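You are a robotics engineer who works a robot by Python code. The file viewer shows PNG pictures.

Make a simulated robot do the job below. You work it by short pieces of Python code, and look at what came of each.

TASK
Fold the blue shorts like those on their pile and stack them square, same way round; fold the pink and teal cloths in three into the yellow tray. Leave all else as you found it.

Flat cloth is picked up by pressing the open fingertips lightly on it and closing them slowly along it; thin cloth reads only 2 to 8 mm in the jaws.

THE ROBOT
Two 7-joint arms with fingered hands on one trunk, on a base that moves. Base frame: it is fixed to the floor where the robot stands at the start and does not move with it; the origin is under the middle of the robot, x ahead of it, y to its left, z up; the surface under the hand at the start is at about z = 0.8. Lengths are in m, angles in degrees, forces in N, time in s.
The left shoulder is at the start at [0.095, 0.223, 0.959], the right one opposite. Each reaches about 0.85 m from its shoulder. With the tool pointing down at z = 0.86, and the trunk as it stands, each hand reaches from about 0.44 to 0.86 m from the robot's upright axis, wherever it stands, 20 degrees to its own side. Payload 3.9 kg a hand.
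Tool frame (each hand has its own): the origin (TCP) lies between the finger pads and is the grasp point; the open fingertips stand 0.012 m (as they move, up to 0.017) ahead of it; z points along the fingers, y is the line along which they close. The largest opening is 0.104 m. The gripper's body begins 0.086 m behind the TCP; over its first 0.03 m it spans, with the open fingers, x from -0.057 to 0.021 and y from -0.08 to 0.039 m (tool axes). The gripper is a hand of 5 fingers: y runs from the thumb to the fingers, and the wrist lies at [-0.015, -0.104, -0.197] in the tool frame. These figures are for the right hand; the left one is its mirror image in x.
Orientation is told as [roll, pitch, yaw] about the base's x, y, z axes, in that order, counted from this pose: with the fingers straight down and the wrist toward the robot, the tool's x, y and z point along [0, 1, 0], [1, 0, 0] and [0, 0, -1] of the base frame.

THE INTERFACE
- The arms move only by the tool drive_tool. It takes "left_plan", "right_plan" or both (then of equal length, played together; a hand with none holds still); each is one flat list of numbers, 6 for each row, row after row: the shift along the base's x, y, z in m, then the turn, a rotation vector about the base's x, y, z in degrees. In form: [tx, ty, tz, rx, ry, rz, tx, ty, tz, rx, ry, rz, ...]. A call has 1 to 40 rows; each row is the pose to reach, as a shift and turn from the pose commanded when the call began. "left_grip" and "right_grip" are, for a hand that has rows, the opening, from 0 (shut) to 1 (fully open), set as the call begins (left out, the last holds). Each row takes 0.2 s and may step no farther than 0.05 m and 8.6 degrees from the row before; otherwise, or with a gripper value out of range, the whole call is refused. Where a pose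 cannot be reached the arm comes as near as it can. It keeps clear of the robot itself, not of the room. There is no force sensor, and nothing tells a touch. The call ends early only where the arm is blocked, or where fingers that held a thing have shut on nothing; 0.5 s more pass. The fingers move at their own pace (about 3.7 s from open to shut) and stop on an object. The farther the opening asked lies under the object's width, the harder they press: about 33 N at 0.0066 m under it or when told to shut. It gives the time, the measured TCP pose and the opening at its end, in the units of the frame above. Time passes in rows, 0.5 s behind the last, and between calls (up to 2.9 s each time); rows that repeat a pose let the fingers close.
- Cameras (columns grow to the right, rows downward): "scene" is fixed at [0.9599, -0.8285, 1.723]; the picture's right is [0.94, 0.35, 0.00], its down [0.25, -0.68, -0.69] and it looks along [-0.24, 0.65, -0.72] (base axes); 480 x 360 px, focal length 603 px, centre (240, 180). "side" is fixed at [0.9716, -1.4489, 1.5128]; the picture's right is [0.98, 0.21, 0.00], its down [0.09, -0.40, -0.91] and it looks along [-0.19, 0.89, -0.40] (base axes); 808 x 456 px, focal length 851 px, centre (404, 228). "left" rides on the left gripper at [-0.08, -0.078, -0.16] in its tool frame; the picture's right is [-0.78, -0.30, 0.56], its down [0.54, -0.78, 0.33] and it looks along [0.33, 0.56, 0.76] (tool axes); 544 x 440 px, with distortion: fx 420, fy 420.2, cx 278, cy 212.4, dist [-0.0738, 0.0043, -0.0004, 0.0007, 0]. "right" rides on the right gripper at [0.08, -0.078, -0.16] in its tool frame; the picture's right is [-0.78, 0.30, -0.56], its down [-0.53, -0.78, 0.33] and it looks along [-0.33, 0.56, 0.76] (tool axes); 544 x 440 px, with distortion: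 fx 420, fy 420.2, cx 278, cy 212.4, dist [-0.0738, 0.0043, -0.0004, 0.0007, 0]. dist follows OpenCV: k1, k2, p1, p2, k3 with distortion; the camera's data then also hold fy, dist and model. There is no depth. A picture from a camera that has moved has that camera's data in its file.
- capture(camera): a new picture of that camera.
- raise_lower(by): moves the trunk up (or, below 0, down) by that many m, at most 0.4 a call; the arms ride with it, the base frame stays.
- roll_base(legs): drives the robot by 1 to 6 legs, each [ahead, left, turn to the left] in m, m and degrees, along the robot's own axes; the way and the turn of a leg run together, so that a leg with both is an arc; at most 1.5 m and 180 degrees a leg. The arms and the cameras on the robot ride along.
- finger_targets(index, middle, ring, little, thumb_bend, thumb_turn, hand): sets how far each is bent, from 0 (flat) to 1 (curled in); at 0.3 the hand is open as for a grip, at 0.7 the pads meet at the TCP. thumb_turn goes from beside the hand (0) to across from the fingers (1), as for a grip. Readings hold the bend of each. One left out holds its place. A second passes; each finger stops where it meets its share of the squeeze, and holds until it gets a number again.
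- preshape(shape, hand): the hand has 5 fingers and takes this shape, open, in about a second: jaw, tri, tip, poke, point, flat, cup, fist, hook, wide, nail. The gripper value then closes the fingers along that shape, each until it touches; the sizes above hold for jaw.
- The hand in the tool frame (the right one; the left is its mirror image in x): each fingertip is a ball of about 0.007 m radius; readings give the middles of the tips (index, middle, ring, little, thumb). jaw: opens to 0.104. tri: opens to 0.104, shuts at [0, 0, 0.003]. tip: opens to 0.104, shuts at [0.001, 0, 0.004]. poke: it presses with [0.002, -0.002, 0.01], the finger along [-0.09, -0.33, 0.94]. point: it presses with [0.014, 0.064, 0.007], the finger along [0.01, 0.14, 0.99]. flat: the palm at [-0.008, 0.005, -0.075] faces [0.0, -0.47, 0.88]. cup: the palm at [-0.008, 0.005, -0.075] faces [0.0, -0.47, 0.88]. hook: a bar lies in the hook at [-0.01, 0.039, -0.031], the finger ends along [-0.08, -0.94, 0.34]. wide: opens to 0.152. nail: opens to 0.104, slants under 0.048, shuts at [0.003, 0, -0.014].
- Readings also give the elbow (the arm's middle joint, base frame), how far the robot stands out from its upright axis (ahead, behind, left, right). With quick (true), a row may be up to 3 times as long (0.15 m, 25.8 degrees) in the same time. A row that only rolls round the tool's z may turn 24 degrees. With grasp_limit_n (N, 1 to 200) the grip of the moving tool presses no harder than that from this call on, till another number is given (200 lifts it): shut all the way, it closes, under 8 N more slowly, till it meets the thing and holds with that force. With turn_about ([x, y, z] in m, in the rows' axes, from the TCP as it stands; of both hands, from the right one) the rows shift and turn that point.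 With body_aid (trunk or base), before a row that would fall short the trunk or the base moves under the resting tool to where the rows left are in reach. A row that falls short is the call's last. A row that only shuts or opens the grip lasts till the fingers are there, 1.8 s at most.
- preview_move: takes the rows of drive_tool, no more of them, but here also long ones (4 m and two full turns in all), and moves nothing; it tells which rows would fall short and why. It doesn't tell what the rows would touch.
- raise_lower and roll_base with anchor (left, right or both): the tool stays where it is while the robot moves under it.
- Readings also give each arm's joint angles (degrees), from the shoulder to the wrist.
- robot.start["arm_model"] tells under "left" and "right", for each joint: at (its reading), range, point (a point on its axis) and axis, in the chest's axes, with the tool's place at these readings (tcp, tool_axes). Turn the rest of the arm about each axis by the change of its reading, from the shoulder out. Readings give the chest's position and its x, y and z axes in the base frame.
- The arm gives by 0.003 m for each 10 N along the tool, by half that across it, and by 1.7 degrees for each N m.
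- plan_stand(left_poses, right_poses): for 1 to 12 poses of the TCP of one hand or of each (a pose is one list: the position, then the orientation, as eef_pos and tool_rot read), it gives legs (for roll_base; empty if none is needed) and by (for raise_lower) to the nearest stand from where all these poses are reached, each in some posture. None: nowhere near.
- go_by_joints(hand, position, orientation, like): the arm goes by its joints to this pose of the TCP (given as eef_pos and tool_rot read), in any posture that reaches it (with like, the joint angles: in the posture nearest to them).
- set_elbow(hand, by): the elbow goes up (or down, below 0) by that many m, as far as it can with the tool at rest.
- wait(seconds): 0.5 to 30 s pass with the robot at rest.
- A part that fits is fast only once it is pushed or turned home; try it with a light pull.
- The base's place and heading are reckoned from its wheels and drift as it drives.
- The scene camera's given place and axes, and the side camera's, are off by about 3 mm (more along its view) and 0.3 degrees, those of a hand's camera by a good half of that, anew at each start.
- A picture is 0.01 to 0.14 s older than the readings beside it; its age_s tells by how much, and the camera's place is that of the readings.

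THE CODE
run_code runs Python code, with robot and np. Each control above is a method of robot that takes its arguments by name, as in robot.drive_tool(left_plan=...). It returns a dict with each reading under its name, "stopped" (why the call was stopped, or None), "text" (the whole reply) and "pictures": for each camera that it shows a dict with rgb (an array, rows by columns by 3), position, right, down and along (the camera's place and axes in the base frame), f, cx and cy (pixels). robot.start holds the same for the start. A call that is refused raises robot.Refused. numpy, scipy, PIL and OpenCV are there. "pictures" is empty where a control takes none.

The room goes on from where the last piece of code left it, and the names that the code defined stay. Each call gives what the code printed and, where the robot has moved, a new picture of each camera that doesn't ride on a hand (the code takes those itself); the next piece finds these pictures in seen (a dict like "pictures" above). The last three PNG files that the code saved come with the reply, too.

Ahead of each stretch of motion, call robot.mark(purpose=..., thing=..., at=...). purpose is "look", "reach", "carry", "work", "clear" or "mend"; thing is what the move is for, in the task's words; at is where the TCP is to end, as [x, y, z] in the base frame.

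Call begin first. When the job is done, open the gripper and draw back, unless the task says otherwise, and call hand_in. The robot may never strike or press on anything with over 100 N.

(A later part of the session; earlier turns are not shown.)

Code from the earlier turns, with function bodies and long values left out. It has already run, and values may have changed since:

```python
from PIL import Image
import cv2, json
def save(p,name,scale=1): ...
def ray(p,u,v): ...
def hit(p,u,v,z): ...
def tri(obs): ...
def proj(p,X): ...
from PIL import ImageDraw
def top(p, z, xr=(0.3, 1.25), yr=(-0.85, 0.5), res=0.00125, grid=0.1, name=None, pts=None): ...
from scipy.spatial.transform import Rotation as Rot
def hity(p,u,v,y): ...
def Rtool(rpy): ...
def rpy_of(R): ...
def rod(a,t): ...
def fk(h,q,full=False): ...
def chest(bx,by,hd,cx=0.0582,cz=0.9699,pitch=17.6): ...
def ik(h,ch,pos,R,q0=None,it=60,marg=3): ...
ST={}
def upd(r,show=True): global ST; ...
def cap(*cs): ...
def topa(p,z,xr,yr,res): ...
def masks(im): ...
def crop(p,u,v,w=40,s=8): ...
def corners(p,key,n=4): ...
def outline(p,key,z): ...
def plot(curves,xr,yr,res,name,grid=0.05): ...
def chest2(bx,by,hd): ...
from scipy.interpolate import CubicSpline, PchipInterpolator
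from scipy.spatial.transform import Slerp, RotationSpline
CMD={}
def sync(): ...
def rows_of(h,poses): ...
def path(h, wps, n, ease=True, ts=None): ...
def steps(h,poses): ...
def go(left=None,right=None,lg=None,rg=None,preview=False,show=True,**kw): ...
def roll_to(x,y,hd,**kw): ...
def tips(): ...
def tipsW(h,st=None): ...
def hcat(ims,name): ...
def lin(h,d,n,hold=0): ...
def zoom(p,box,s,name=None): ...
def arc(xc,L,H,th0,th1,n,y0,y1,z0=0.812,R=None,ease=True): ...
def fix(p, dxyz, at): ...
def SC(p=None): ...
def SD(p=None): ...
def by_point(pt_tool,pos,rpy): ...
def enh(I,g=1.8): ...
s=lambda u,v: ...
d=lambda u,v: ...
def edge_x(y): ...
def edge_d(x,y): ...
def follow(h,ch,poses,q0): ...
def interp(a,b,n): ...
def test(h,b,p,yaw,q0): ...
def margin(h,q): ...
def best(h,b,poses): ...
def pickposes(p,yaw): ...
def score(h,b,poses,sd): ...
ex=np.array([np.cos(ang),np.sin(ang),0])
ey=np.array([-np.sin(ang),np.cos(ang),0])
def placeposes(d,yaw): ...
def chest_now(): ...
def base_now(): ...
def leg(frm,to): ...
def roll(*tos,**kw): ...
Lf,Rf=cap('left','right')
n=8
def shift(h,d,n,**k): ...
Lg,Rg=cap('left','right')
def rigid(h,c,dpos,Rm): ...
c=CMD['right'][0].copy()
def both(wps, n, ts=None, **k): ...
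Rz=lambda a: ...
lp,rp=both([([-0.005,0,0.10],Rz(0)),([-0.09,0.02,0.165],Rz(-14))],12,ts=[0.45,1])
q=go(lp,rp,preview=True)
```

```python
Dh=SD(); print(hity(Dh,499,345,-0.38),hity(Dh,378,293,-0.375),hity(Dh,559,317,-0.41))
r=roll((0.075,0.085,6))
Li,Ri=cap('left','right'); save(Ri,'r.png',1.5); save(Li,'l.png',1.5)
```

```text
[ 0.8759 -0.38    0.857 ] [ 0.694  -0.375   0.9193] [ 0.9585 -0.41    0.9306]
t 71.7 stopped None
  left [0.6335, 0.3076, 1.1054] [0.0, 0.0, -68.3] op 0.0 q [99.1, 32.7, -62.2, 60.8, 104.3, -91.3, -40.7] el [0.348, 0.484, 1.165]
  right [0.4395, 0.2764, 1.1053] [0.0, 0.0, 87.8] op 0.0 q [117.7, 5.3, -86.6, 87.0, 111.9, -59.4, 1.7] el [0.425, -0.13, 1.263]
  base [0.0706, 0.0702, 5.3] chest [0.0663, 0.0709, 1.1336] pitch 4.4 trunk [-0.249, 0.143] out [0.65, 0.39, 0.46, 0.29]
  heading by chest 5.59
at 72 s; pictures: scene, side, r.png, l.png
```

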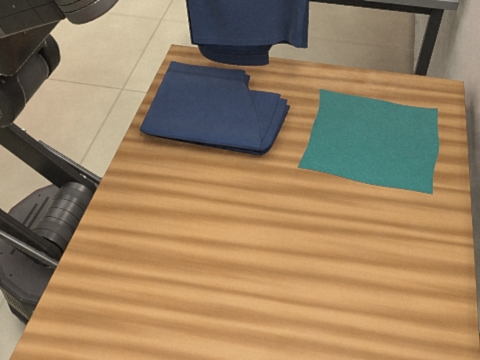

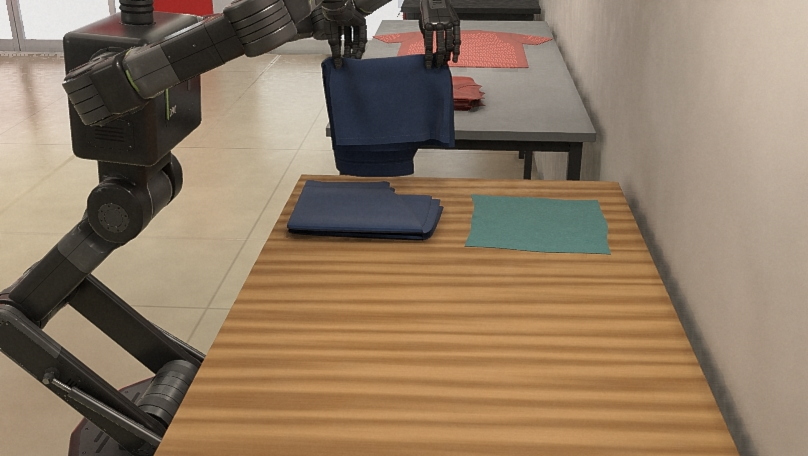

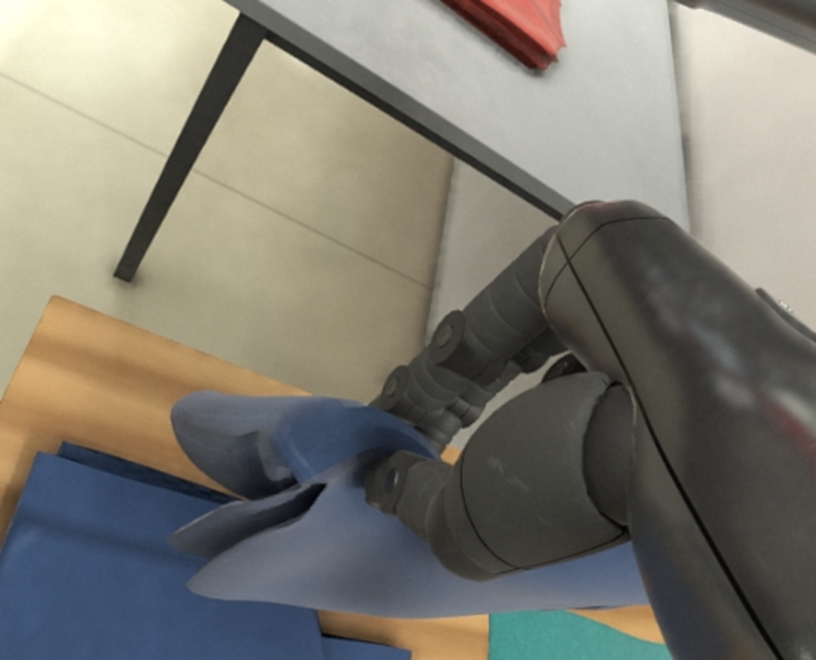

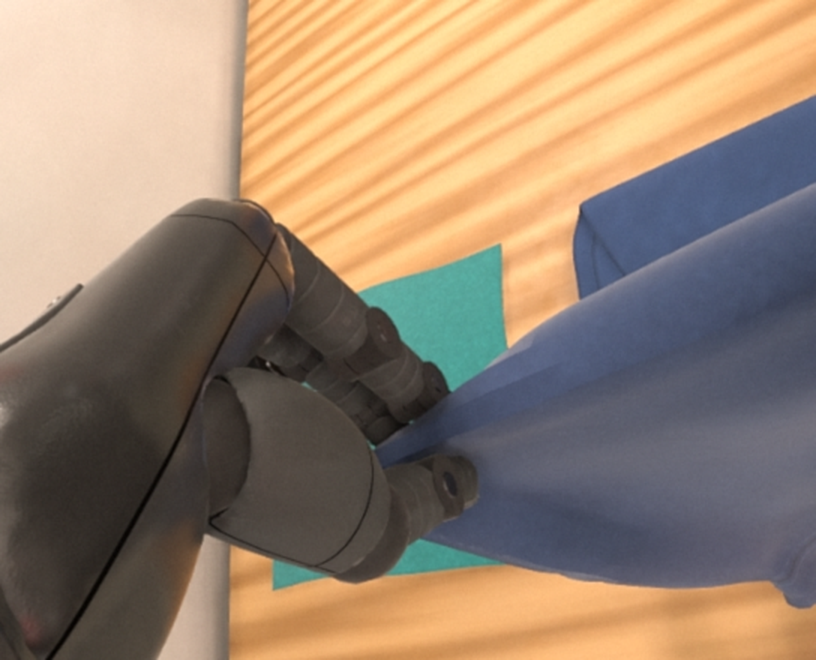

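```python
print('table corner',hit(Ri,52/1.5,295/1.5,0.8),'true 0.311 0.389')
print('waist near',hit(Ri,38/1.5,452/1.5,0.8246),'true 0.357 0.292')
print('lower waist near',hit(Ri,63/1.5,441/1.5,0.807))
print('fold far',hit(Li,580/1.5,204/1.5,0.829),'true 0.6724 0.0674')
print('teal',hit(Li,500/1.5,243/1.5,0.801),'true 0.760 0.066',hit(Li,273/1.5,590/1.5,0.801),'true 1.013 0.365')
print('hem2',hit(Ri,411/1.5,650/1.5,0.8205),'true 0.675 0.252 / hem1 0.655 0.262')
Si=SC(); Di=SD()
enh(zoom(Si,(160,0,330,110),6)).save('a.png'); enh(zoom(Di,(290,20,490,200),5)).save('b.png')
```

```text
table corner [0.2997 0.3804 0.8   ] true 0.311 0.389
waist near [0.348  0.2774 0.8246] true 0.357 0.292
lower waist near [0.3572 0.2931 0.807 ]
fold far [0.6656 0.0586 0.829 ] true 0.6724 0.0674
teal [0.7533 0.0549 0.801 ] true 0.760 0.066 [1.0085 0.3578 0.801 ] true 1.013 0.365
hem2 [0.6478 0.2541 0.8205] true 0.675 0.252 / hem1 0.655 0.262
at 75 s; pictures: a.png, b.png
```

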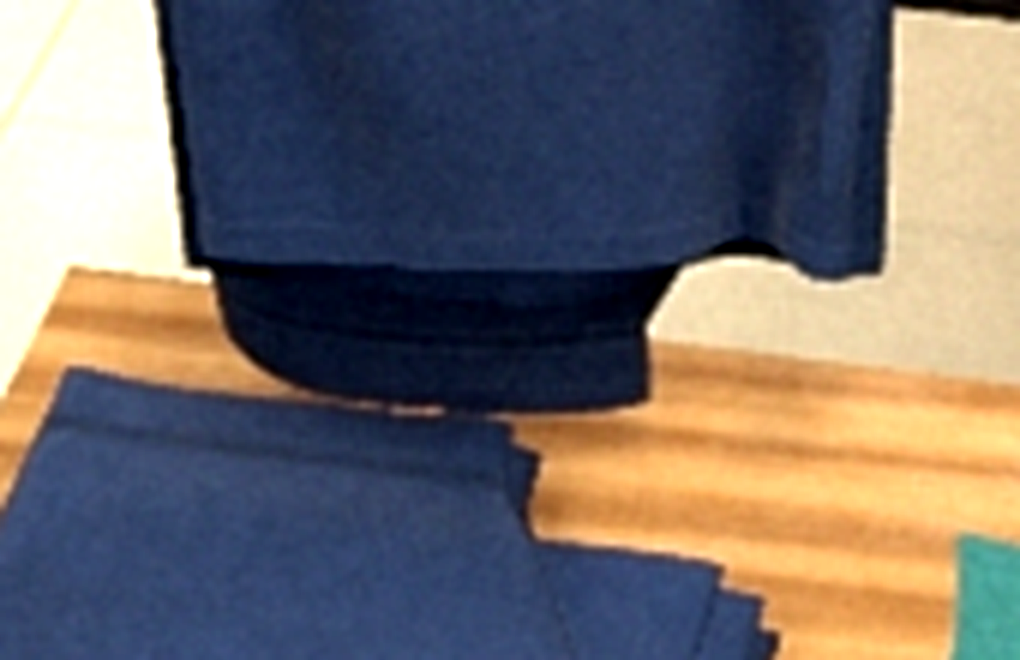

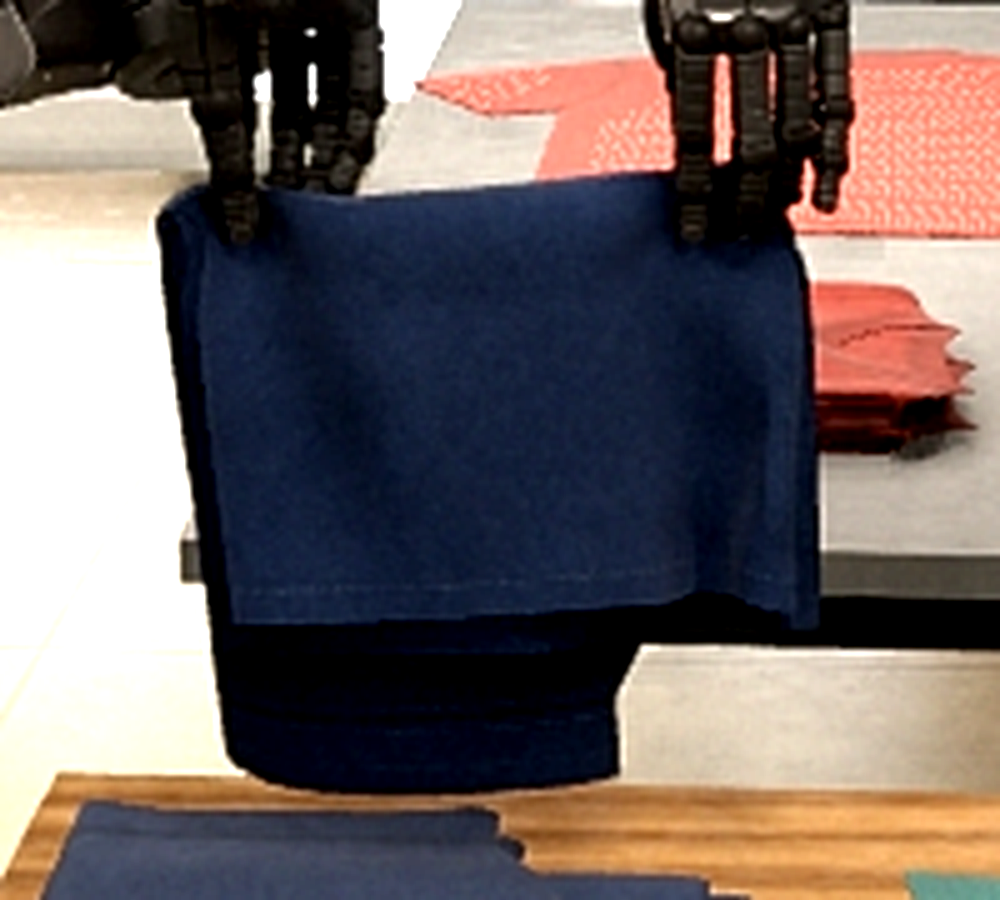

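```python
s=lambda u,v:(Si,160+u/6,v/6); d=lambda u,v:(Di,290+u/5,20+v/5)
off=np.array([-0.008,-0.010,0])
F0=np.array([0.404,0.027,0])+off
def pf(X,true=True):
    X=np.array(X)+(off if true else 0)-F0; return np.array([X@ex,X@ey,X[2]]).round(3)
for nm,o in [('waist far',[s(650,400),d(618,772)]),('waist near',[s(222,330),d(228,755)]),('waist mid',[s(440,410),d(400,792)]),('hem near',[s(205,262),d(235,623)]),('hem far',[s(878,272),d(818,628)])]:
    X,e=tri(o); print(nm,pf(X),e)
print('hands',pf(ST['right_eef_pos'],False),pf(ST['left_eef_pos'],False))
for nm,X in [('pile waist near',[0.357,0.292,0.825]),('waist far',[0.550,0.311,0.831]),('hem1',[0.6554,0.2624,0.823]),('hem2',[0.675,0.2524,0.82]),('fold far',[0.6724,0.0674,0.829]),('lower waist',[0.555,0.327,0.807])]: print(nm,pf(X))
print('ridge near top',pf(hity(Di,290+160/5,20+210/5,0.285)),'top',pf(hity(Di,290+660/5,20+172/5,0.305)),pf(hity(Di,290+350/5,20+198/5,0.29)))
```

```text
waist far [0.239 0.27  0.844] [0.0008, 0.0008]
waist near [0.058 0.278 0.846] [0.0003, 0.0003]
waist mid [0.147 0.264 0.833] [0.0075, 0.0075]
hem near [0.077 0.196 0.936] [0.0007, 0.0007]
hem far [0.327 0.277 0.913] [0.0005, 0.0005]
hands [0.081 0.25  1.105] [0.278 0.252 1.105]
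pile waist near [-0.007  0.269  0.825]
waist far [0.186 0.259 0.831]
hem1 [0.283 0.196 0.823]
hem2 [0.301 0.183 0.82 ]
fold far [0.271 0.    0.829]
lower waist [0.194 0.274 0.807]
ridge near top [0.042 0.255 1.102] top [0.257 0.243 1.124] [0.125 0.247 1.11 ]
at 75 s; pictures: none, as the robot has not moved
```

```python
print([pf(hit(Ri,u/1.5,v/1.5,z),False) for u,v,z in [(188,588,0.925),(168,543,0.92),(175,405,0.846)]])
RL0=Rz(-0.6)@CMD['left'][1]; RR0=Rz(-0.6)@CMD['right'][1]
def lay(u,v,z,t,w=0.2):
    Rt=rod(ex,np.radians(t))
    return (F0+ex*(u+w)+ey*(v+0.0)+[0,0,z],Rt@RL0),(F0+ex*u+ey*v+[0,0,z],Rt@RR0)
W1=[lay(0.045,0.28,1.10,0),lay(0.038,0.272,1.072,0),lay(0.038,0.225,1.02,0)]
W2=[lay(0.038,0.13,0.968,6),lay(0.038,0.06,0.90,22),lay(0.038,0.026,0.858,35)]
n=10
lp=path('left',[w[0] for w in W1],n,ts=[0.35,0.55,1]); rp=path('right',[w[1] for w in W1],n,ts=[0.35,0.55,1])
q=go(lp+[w[0] for w in W2],rp+[w[1] for w in W2],preview=True)
```

```text
[array([0.078, 0.204, 0.925]), array([0.063, 0.223, 0.92 ]), array([0.057, 0.314, 0.846])]
{'left': (np.float64(0.1083), np.float64(16.0)), 'right': (np.float64(0.1083), np.float64(16.0))}
every row is in reach
left fingertips at the last pose, as now bent (base frame): [[0.622, 0.076, 0.852], [0.639, 0.084, 0.854], [0.653, 0.088, 0.861], [0.681, 0.058, 0.853], [0.621, 0.092, 0.865]]
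right fingertips at the last pose, as now bent (base frame): [[0.424, 0.053, 0.857], [0.44, 0.057, 0.856], [0.458, 0.05, 0.855], [0.473, 0.043, 0.864], [0.43, 0.04, 0.848]]
at 77 s; pictures: scene, side
```

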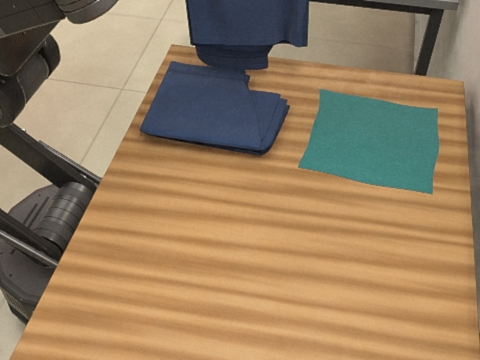

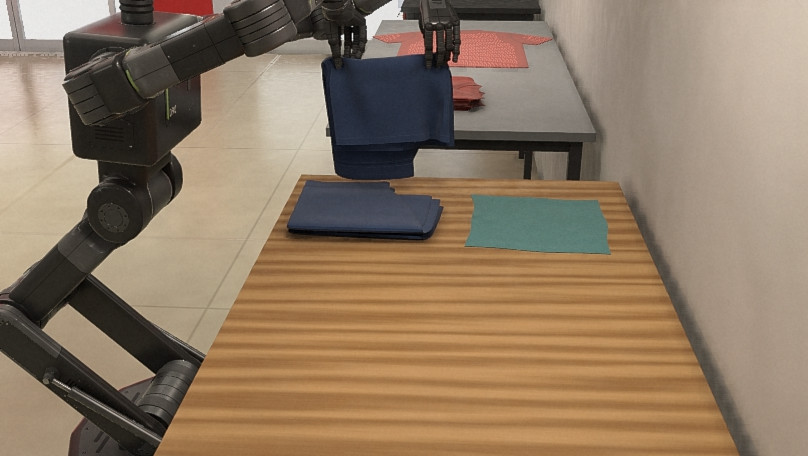

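```python
ims=[]
for i in range(6):
    r_=robot.capture(camera='scene'); print(r_['taken'] if 'taken' in r_ else '',r_['text'][:80]); ims.append(enh(zoom(r_['pictures']['scene'],(180,10,320,90),3)))
hcat(ims[:3],'a.png'); hcat(ims[3:],'b.png')
Rj=cap('right'); save(Rj,'r.png',1.5)
```

```text
taken
 taken
 taken
 taken
 taken
 taken
at 77 s; pictures: a.png, b.png, r.png
```

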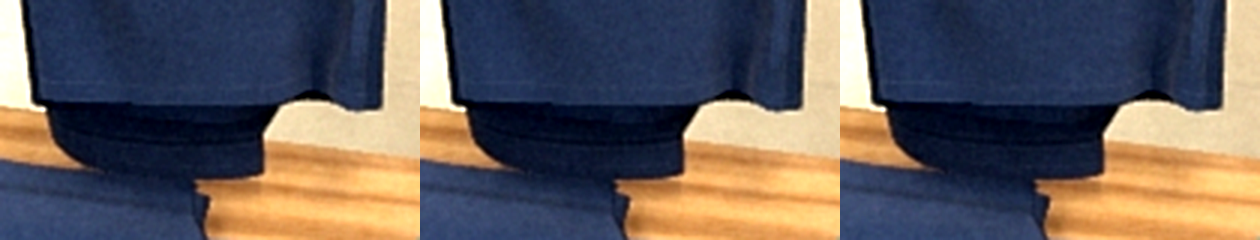

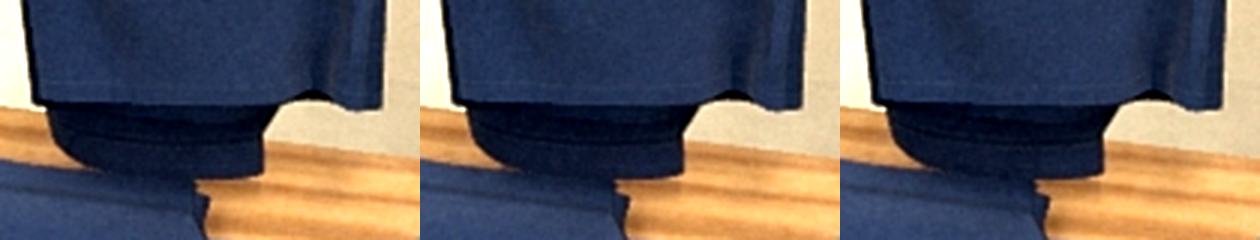

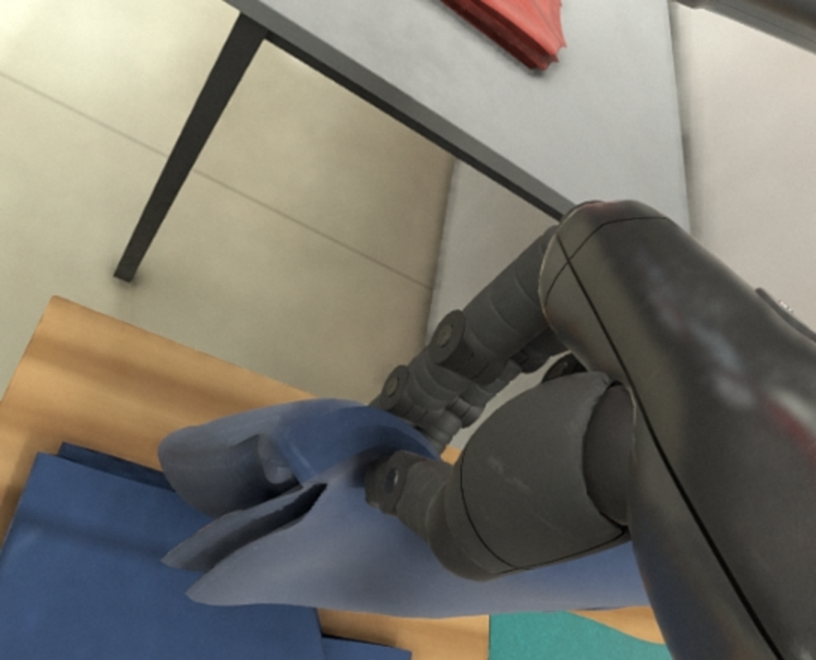

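```python
W1=[lay(0.045,0.292,1.10,0),lay(0.038,0.287,1.074,0),lay(0.038,0.235,1.025,0)]
lp=path('left',[w[0] for w in W1],n,ts=[0.35,0.55,1]); rp=path('right',[w[1] for w in W1],n,ts=[0.35,0.55,1])
q=go(lp,rp,preview=True)
if 'every row is in reach' in q['text']:
    r=go(lp,rp)
    Rk=cap('right'); save(Rk,'r.png',1.5)
    Sk=SC(); Dk=SD()
    enh(zoom(Sk,(130,0,330,170),5)).save('a.png'); enh(zoom(Dk,(270,60,470,250),5)).save('b.png')
```

```text
{'left': (np.float64(0.0185), np.float64(0.2)), 'right': (np.float64(0.0185), np.float64(0.2))}
every row is in reach
left fingertips at the last pose, as now bent (base frame): [[0.592, 0.28, 1.021], [0.608, 0.288, 1.02], [0.622, 0.295, 1.024], [0.65, 0.267, 1.037], [0.59, 0.3, 1.022]]
right fingertips at the last pose, as now bent (base frame): [[0.393, 0.259, 1.021], [0.409, 0.261, 1.019], [0.427, 0.255, 1.024], [0.441, 0.255, 1.037], [0.4, 0.242, 1.022]]
t 79.6 stopped None
  left [0.5952, 0.2844, 1.0253] [0.0, -0.1, -68.8] op 0.0 q [88.3, 40.6, -63.0, 81.2, 102.7, -81.3, -34.1] el [0.32, 0.519, 1.114]
  right [0.3987, 0.2559, 1.0261] [-0.1, 0.0, 87.2] op 0.0 q [115.2, 9.3, -94.3, 104.0, 100.6, -48.2, 15.2] el [0.432, -0.152, 1.247]
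  base [0.0706, 0.0702, 5.3] chest [0.0656, 0.0707, 1.1341] pitch 4.3 trunk [-0.249, 0.143] out [0.61, 0.39, 0.5, 0.31]
at 80 s; pictures: scene, side, r.png, a.png, b.png
```

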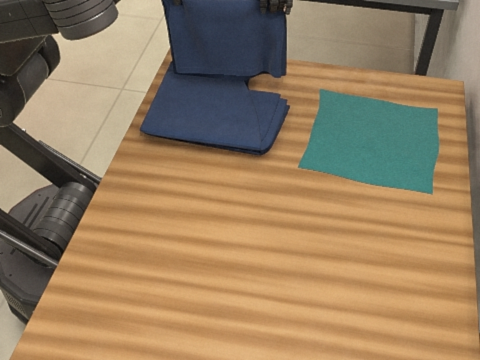

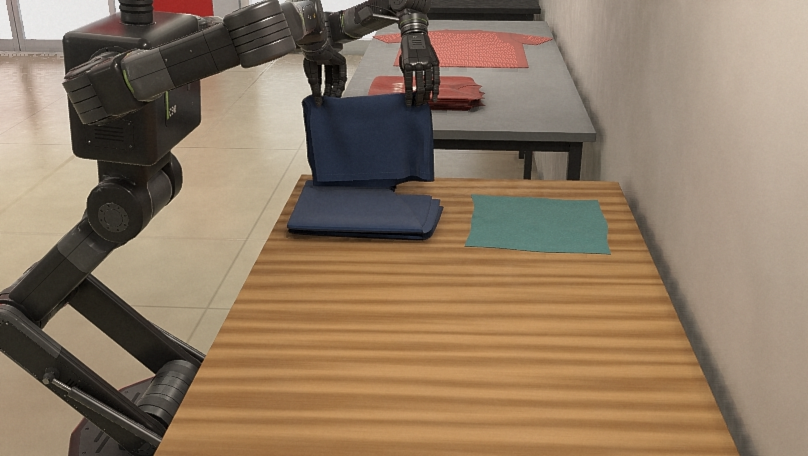

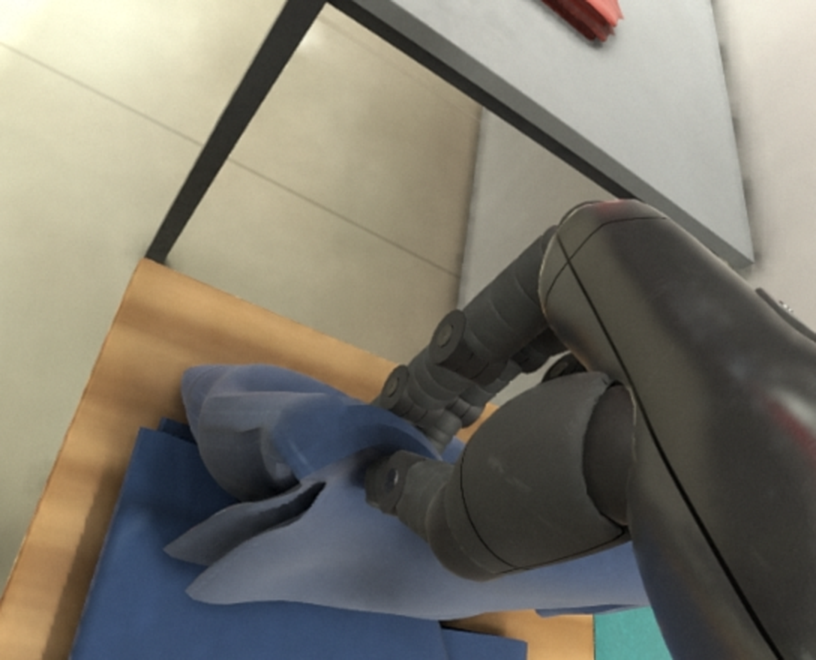

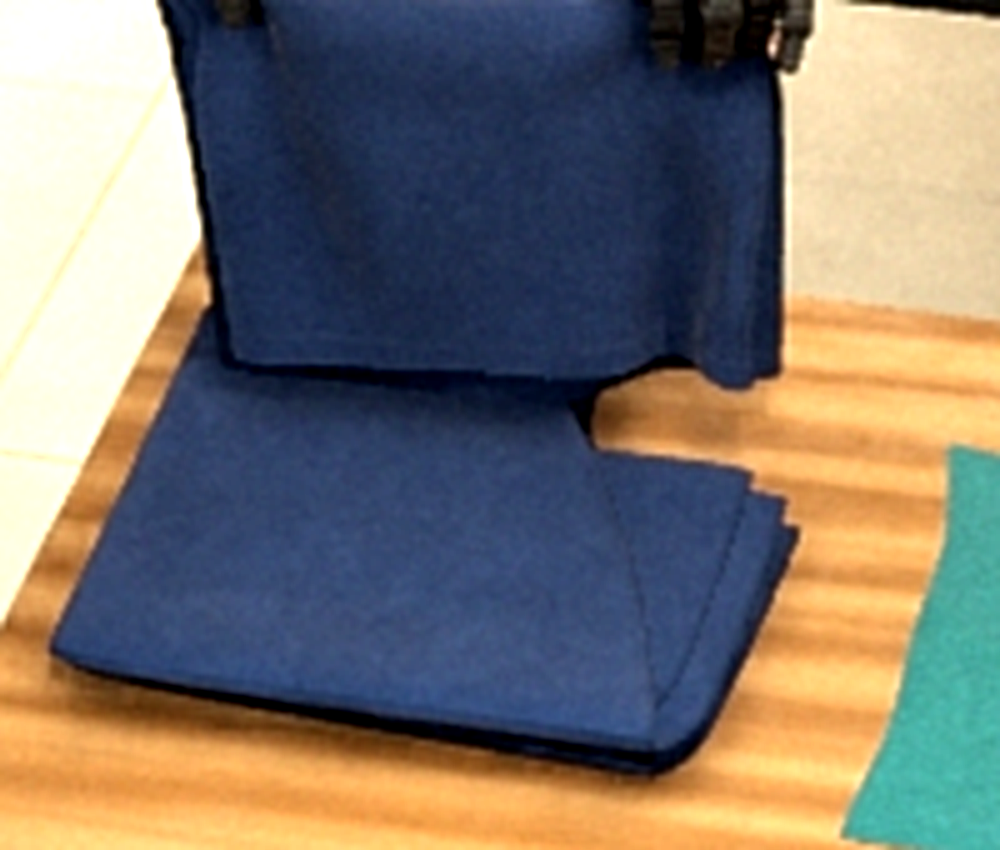

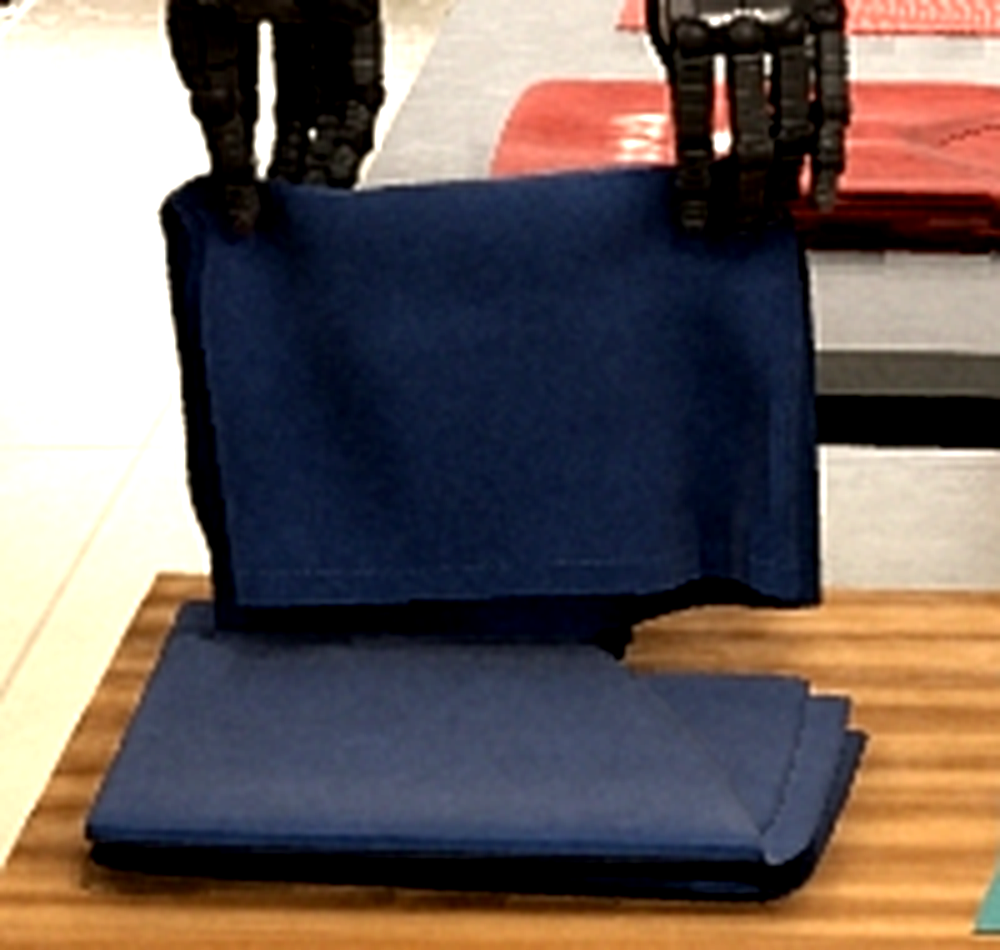

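```python
W=[lay(0.037,0.208,1.0,0),lay(0.036,0.135,0.962,6)]
n=8
lp=path('left',[w[0] for w in W],n); rp=path('right',[w[1] for w in W],n)
r=go(lp,rp)
Rk=cap('right'); save(Rk,'r.png',1.5)
Sk=SC(); Dk=SD()
enh(zoom(Sk,(130,0,330,170),5)).save('a.png'); enh(zoom(Dk,(270,60,470,250),5)).save('b.png')
```

```text
t 83.1 stopped None
  left [0.6086, 0.1837, 0.9622] [1.4, 5.9, -68.9] op 0.0 q [86.3, 27.5, -69.6, 80.7, 91.3, -76.0, -24.4] el [0.364, 0.458, 1.096]
  right [0.412, 0.1553, 0.9628] [1.2, -6.0, 87.2] op 0.0 q [108.4, 30.4, -101.6, 120.7, 92.3, -37.4, 10.4] el [0.423, -0.269, 1.198]
  base [0.0706, 0.0702, 5.3] chest [0.0662, 0.0695, 1.133] pitch 4.4 trunk [-0.249, 0.143] out [0.61, 0.39, 0.44, 0.44]
at 83 s; pictures: scene, side, r.png, a.png, b.png
```

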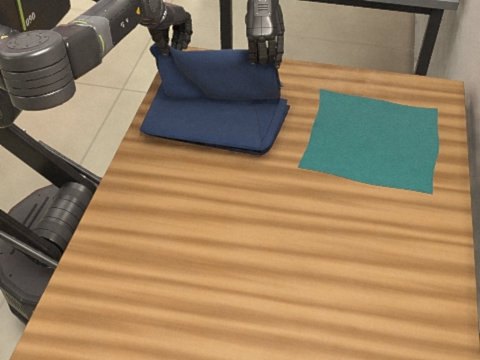

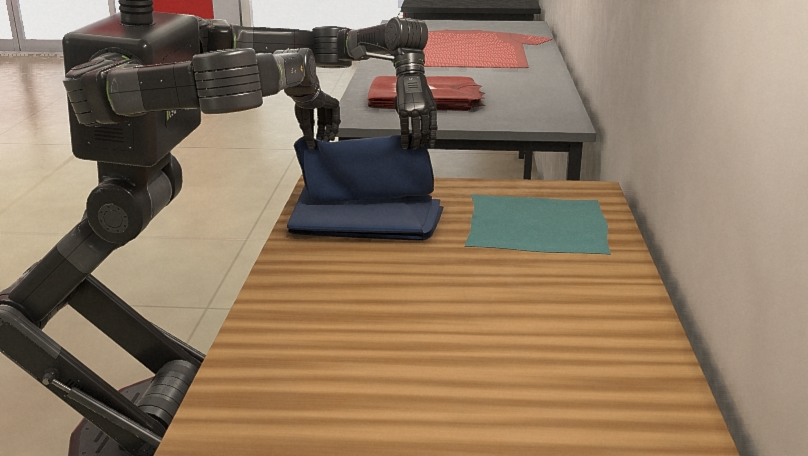

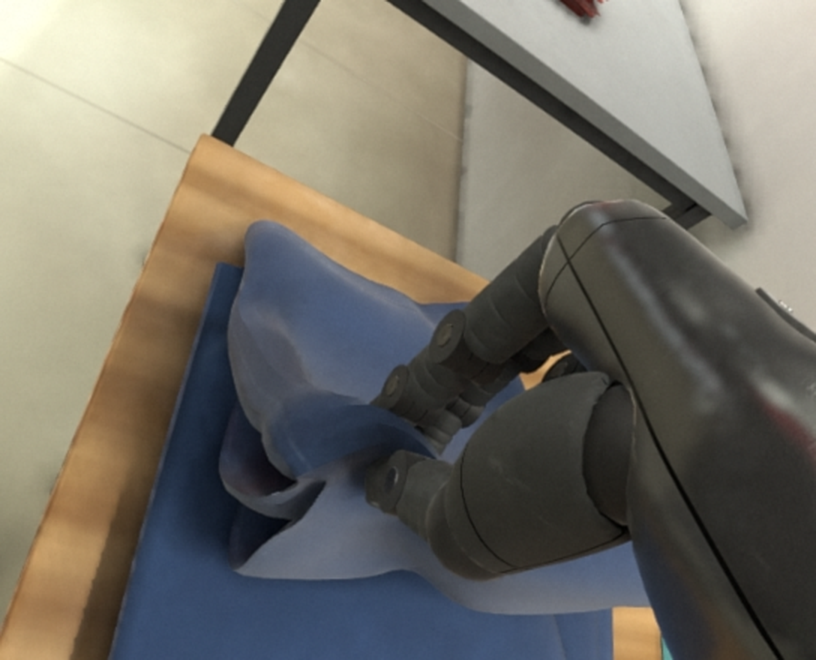

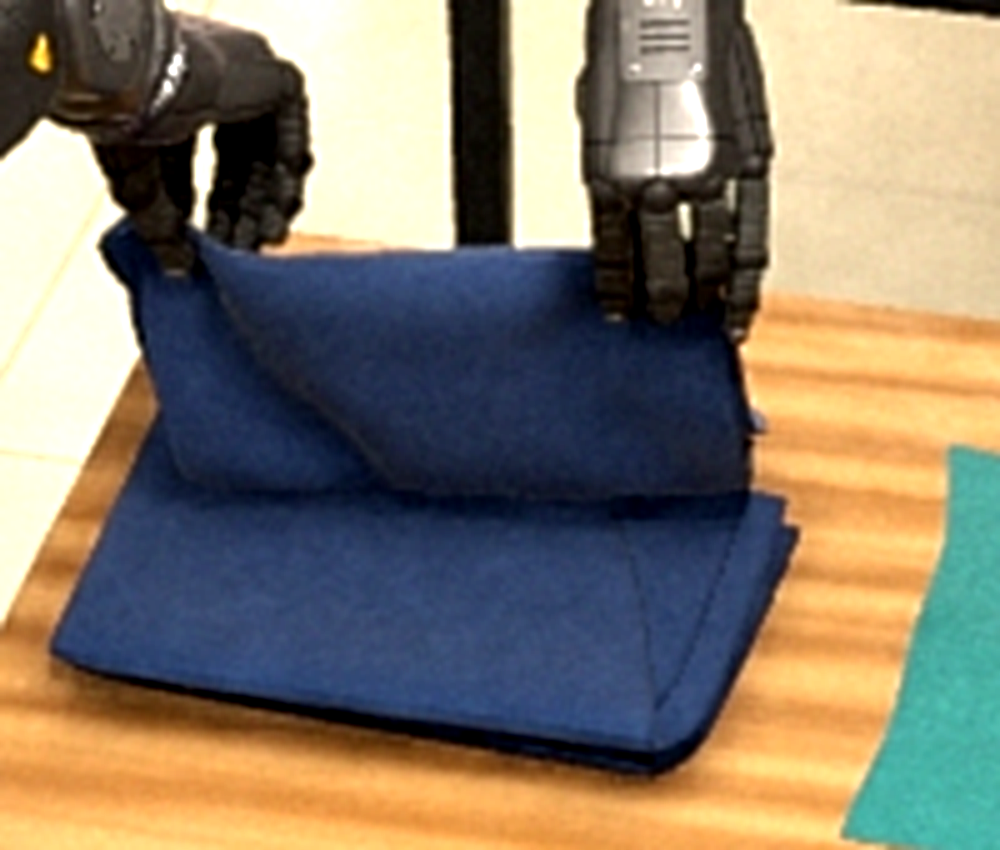

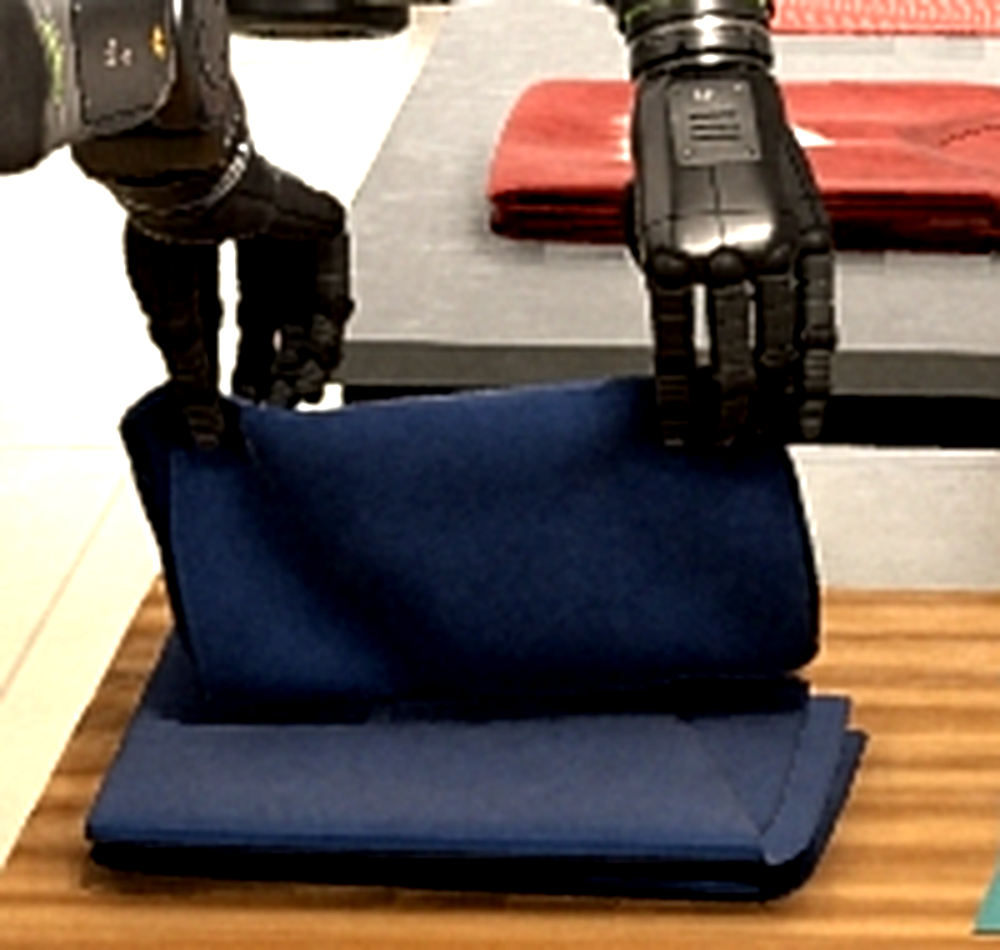

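```python
W=[lay(0.035,0.068,0.902,20),lay(0.035,0.03,0.86,35)]
n=10
lp=path('left',[w[0] for w in W],n); rp=path('right',[w[1] for w in W],n)
r=go(lp,rp)
Lk,Rk=cap('left','right'); hcat([Image.fromarray(Lk['rgb']),Image.fromarray(Rk['rgb'])],'r.png')
Sk=SC(); Dk=SD()
enh(zoom(Sk,(120,30,320,180),5)).save('a.png'); enh(zoom(Dk,(270,110,470,260),5)).save('b.png')
```

```text
t 85.6 stopped None
  left [0.6234, 0.0797, 0.8608] [8.8, 34.2, -66.1] op 0.0 q [87.7, -6.4, -87.4, 48.9, 77.0, -83.1, -21.2] el [0.407, 0.27, 1.096]
  right [0.4265, 0.0496, 0.8621] [7.6, -34.5, 84.7] op 0.0 q [57.8, 59.4, -79.3, 117.1, 134.0, -27.5, -70.2] el [0.301, -0.405, 1.026]
  base [0.0706, 0.0702, 5.3] chest [0.0653, 0.0672, 1.1342] pitch 4.3 trunk [-0.249, 0.143] out [0.62, 0.39, 0.28, 0.57]
at 86 s; pictures: scene, side, r.png, a.png, b.png
```

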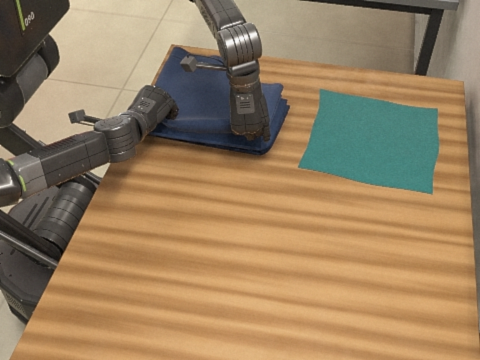

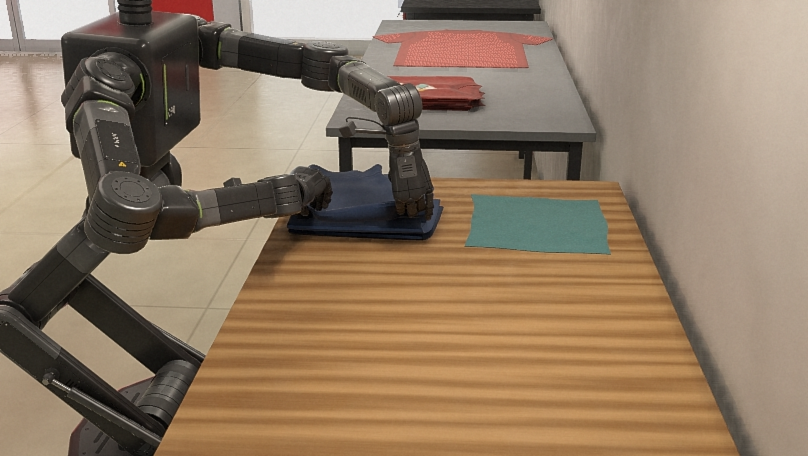

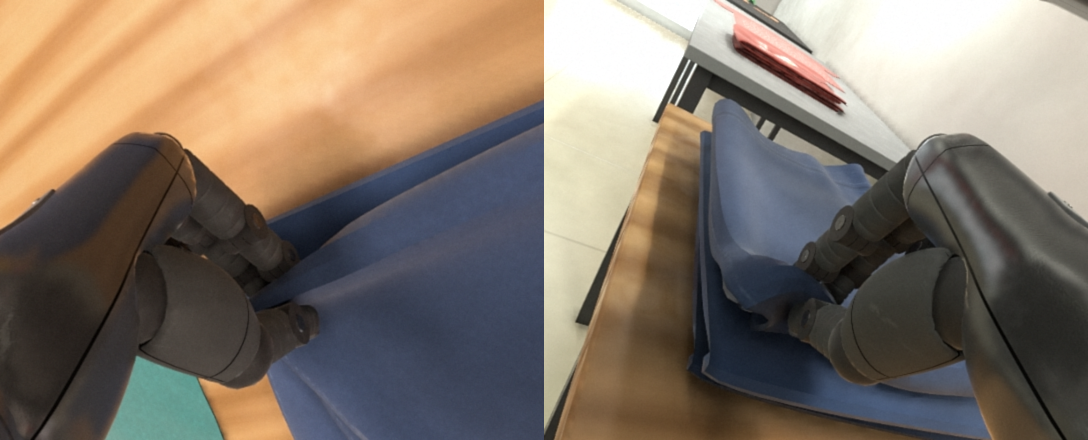

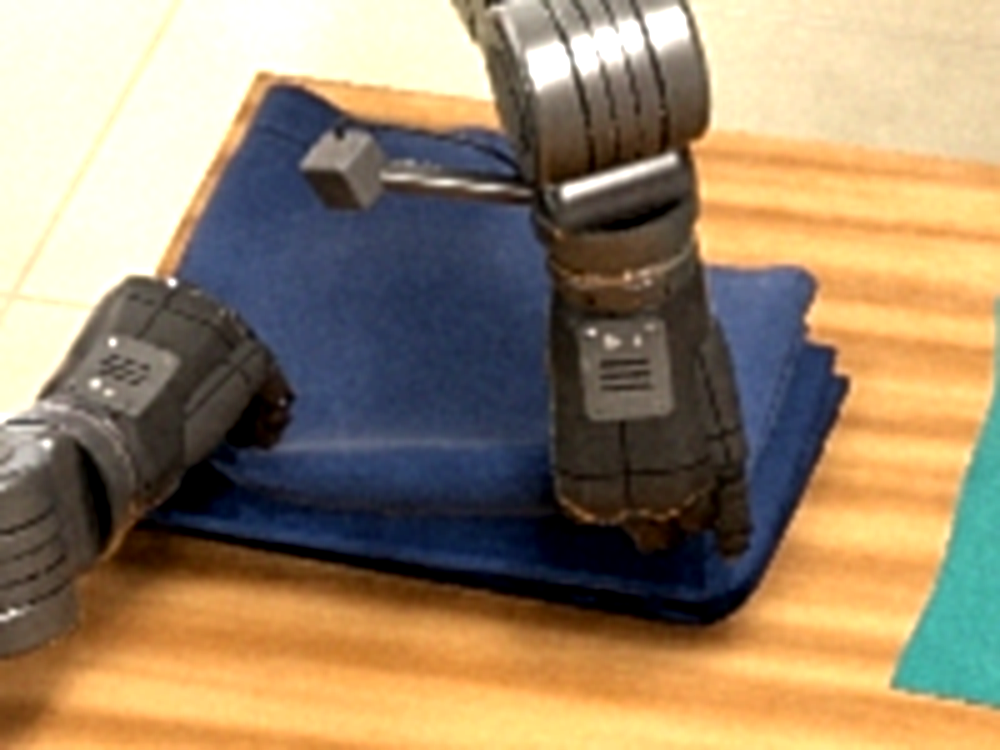

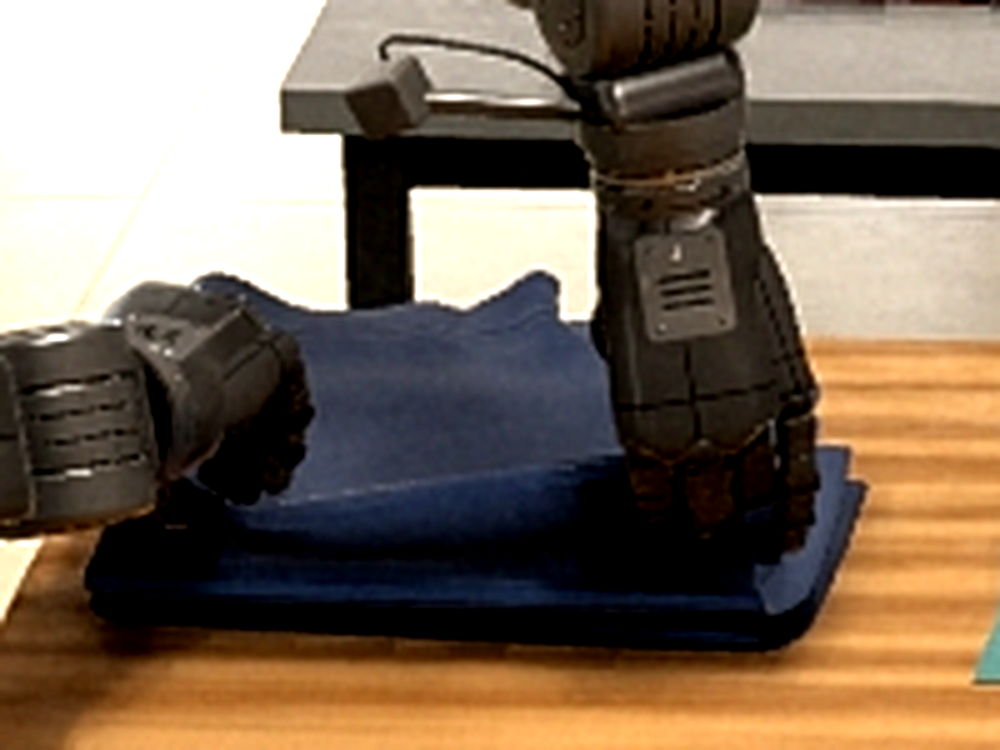

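```python
s=lambda u,v:(Sk,120+u/5,30+v/5); d=lambda u,v:(Dk,270+u/5,110+v/5)
X,e=tri([s(275,86),d(205,274)]); print('waist near',pf(X),e)
print('hem far',pf(hit(*s(812,272),0.83)),pf(hit(*s(812,272),0.835)))
X,e=tri([s(400,512),d(420,552)]); print('fold low',pf(X),e)
print('R: waist near',pf(hit(Rk,720-544,99,0.855),False),' pile corner',pf(hit(Rk,706-544,372,0.828),False),'waist pile',pf(hit(Rk,701-544,131,0.825),False))
print('hands',pf(ST['right_eef_pos'],False),pf(ST['left_eef_pos'],False))
def topP(p,z,true=True,ur=(-0.08,0.36),vr=(-0.08,0.36),res=0.0007):
    us=np.arange(ur[1],ur[0],-res); vs=np.arange(vr[1],vr[0],-res)
    X=(F0-(off if true else 0))+us[:,None,None]*ex+vs[None,:,None]*ey+np.array([0,0,z])
    u,v=proj(p,X); I=enh(Image.fromarray(cv2.remap(p['rgb'],(u-0.5).astype(np.float32),(v-0.5).astype(np.float32),cv2.INTER_CUBIC)),1.6)
    D=ImageDraw.Draw(I); pts=[(0,0),(-0.007,0.269),(0.186,0.259),(0.2,0.2),(0.283,0.196),(0.301,0.183),(0.285,0.01),(0.271,0),(0,0)]
    D.line([((vr[1]-b)/res,(ur[1]-a)/res) for a,b in pts],fill=(255,0,0)); return I
hcat([topP(Sk,0.84),topP(Lk,0.835,False)],'a.png')
```

```text
waist near [0.002 0.282 0.858] [0.0003, 0.0003]
hem far [0.282 0.226 0.83 ] [0.283 0.22  0.835]
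fold low [0.135 0.01  0.84 ] [0.0007, 0.0007]
R: waist near [-0.005  0.282  0.855]  pile corner [-0.001 -0.001  0.828] waist pile [-0.009  0.263  0.825]
hands [0.035 0.028 0.862] [0.234 0.028 0.861]
at 86 s; pictures: a.png
```

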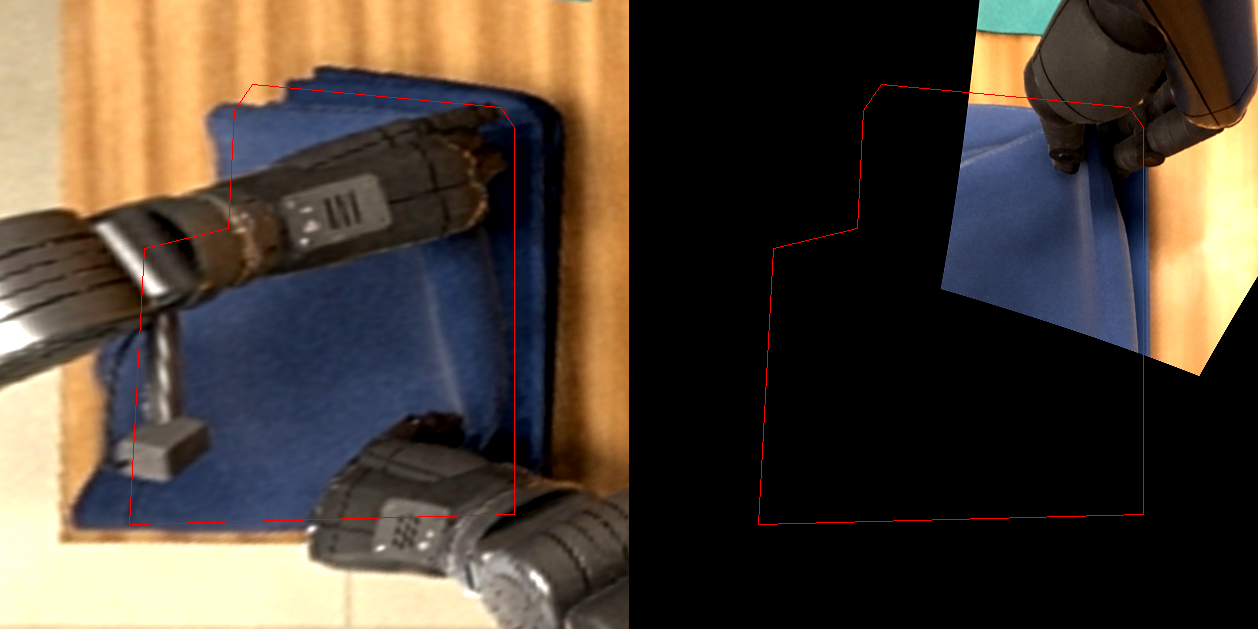

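```python
W=[lay(0.035,0.014,0.854,38)]
n=3
r=go(path('left',[w[0] for w in W],n),path('right',[w[1] for w in W],n),show=False)
robot.mark(purpose='clear',thing='blue shorts',at=[0.43,-0.02,0.95])
a_,b_=lay(0.035,0.011,0.856,38); c_,d_=lay(0.035,-0.012,0.885,36); e_,f_=lay(0.035,-0.03,0.96,15)
lp=[CMD['left']]*3+[a_]*4; rp=[CMD['right']]*3+[b_]*4
r=go(lp,rp,lg=0.5,rg=0.5)
Lk,Rk=cap('left','right'); hcat([Image.fromarray(Lk['rgb']),Image.fromarray(Rk['rgb'])],'r.png')
Sk=SC(); Dk=SD()
enh(zoom(Sk,(120,30,320,180),5)).save('a.png'); enh(zoom(Dk,(270,110,470,260),5)).save('b.png')
```

```text
t 89.6 stopped None
  left [0.6267, 0.0639, 0.8557] [9.9, 36.8, -65.5] op 0.0522 q [87.5, -12.7, -88.3, 40.1, 76.0, -83.9, -23.6] el [0.402, 0.235, 1.095]
  right [0.4287, 0.0337, 0.8561] [8.7, -37.4, 84.1] op 0.0522 q [52.1, 61.1, -74.8, 114.5, 142.5, -31.3, -80.5] el [0.285, -0.412, 1.018]
  base [0.0706, 0.0702, 5.3] chest [0.0655, 0.0673, 1.1341] pitch 4.3 trunk [-0.249, 0.143] out [0.62, 0.39, 0.29, 0.57]
at 90 s; pictures: scene, side, r.png, a.png, b.png
```

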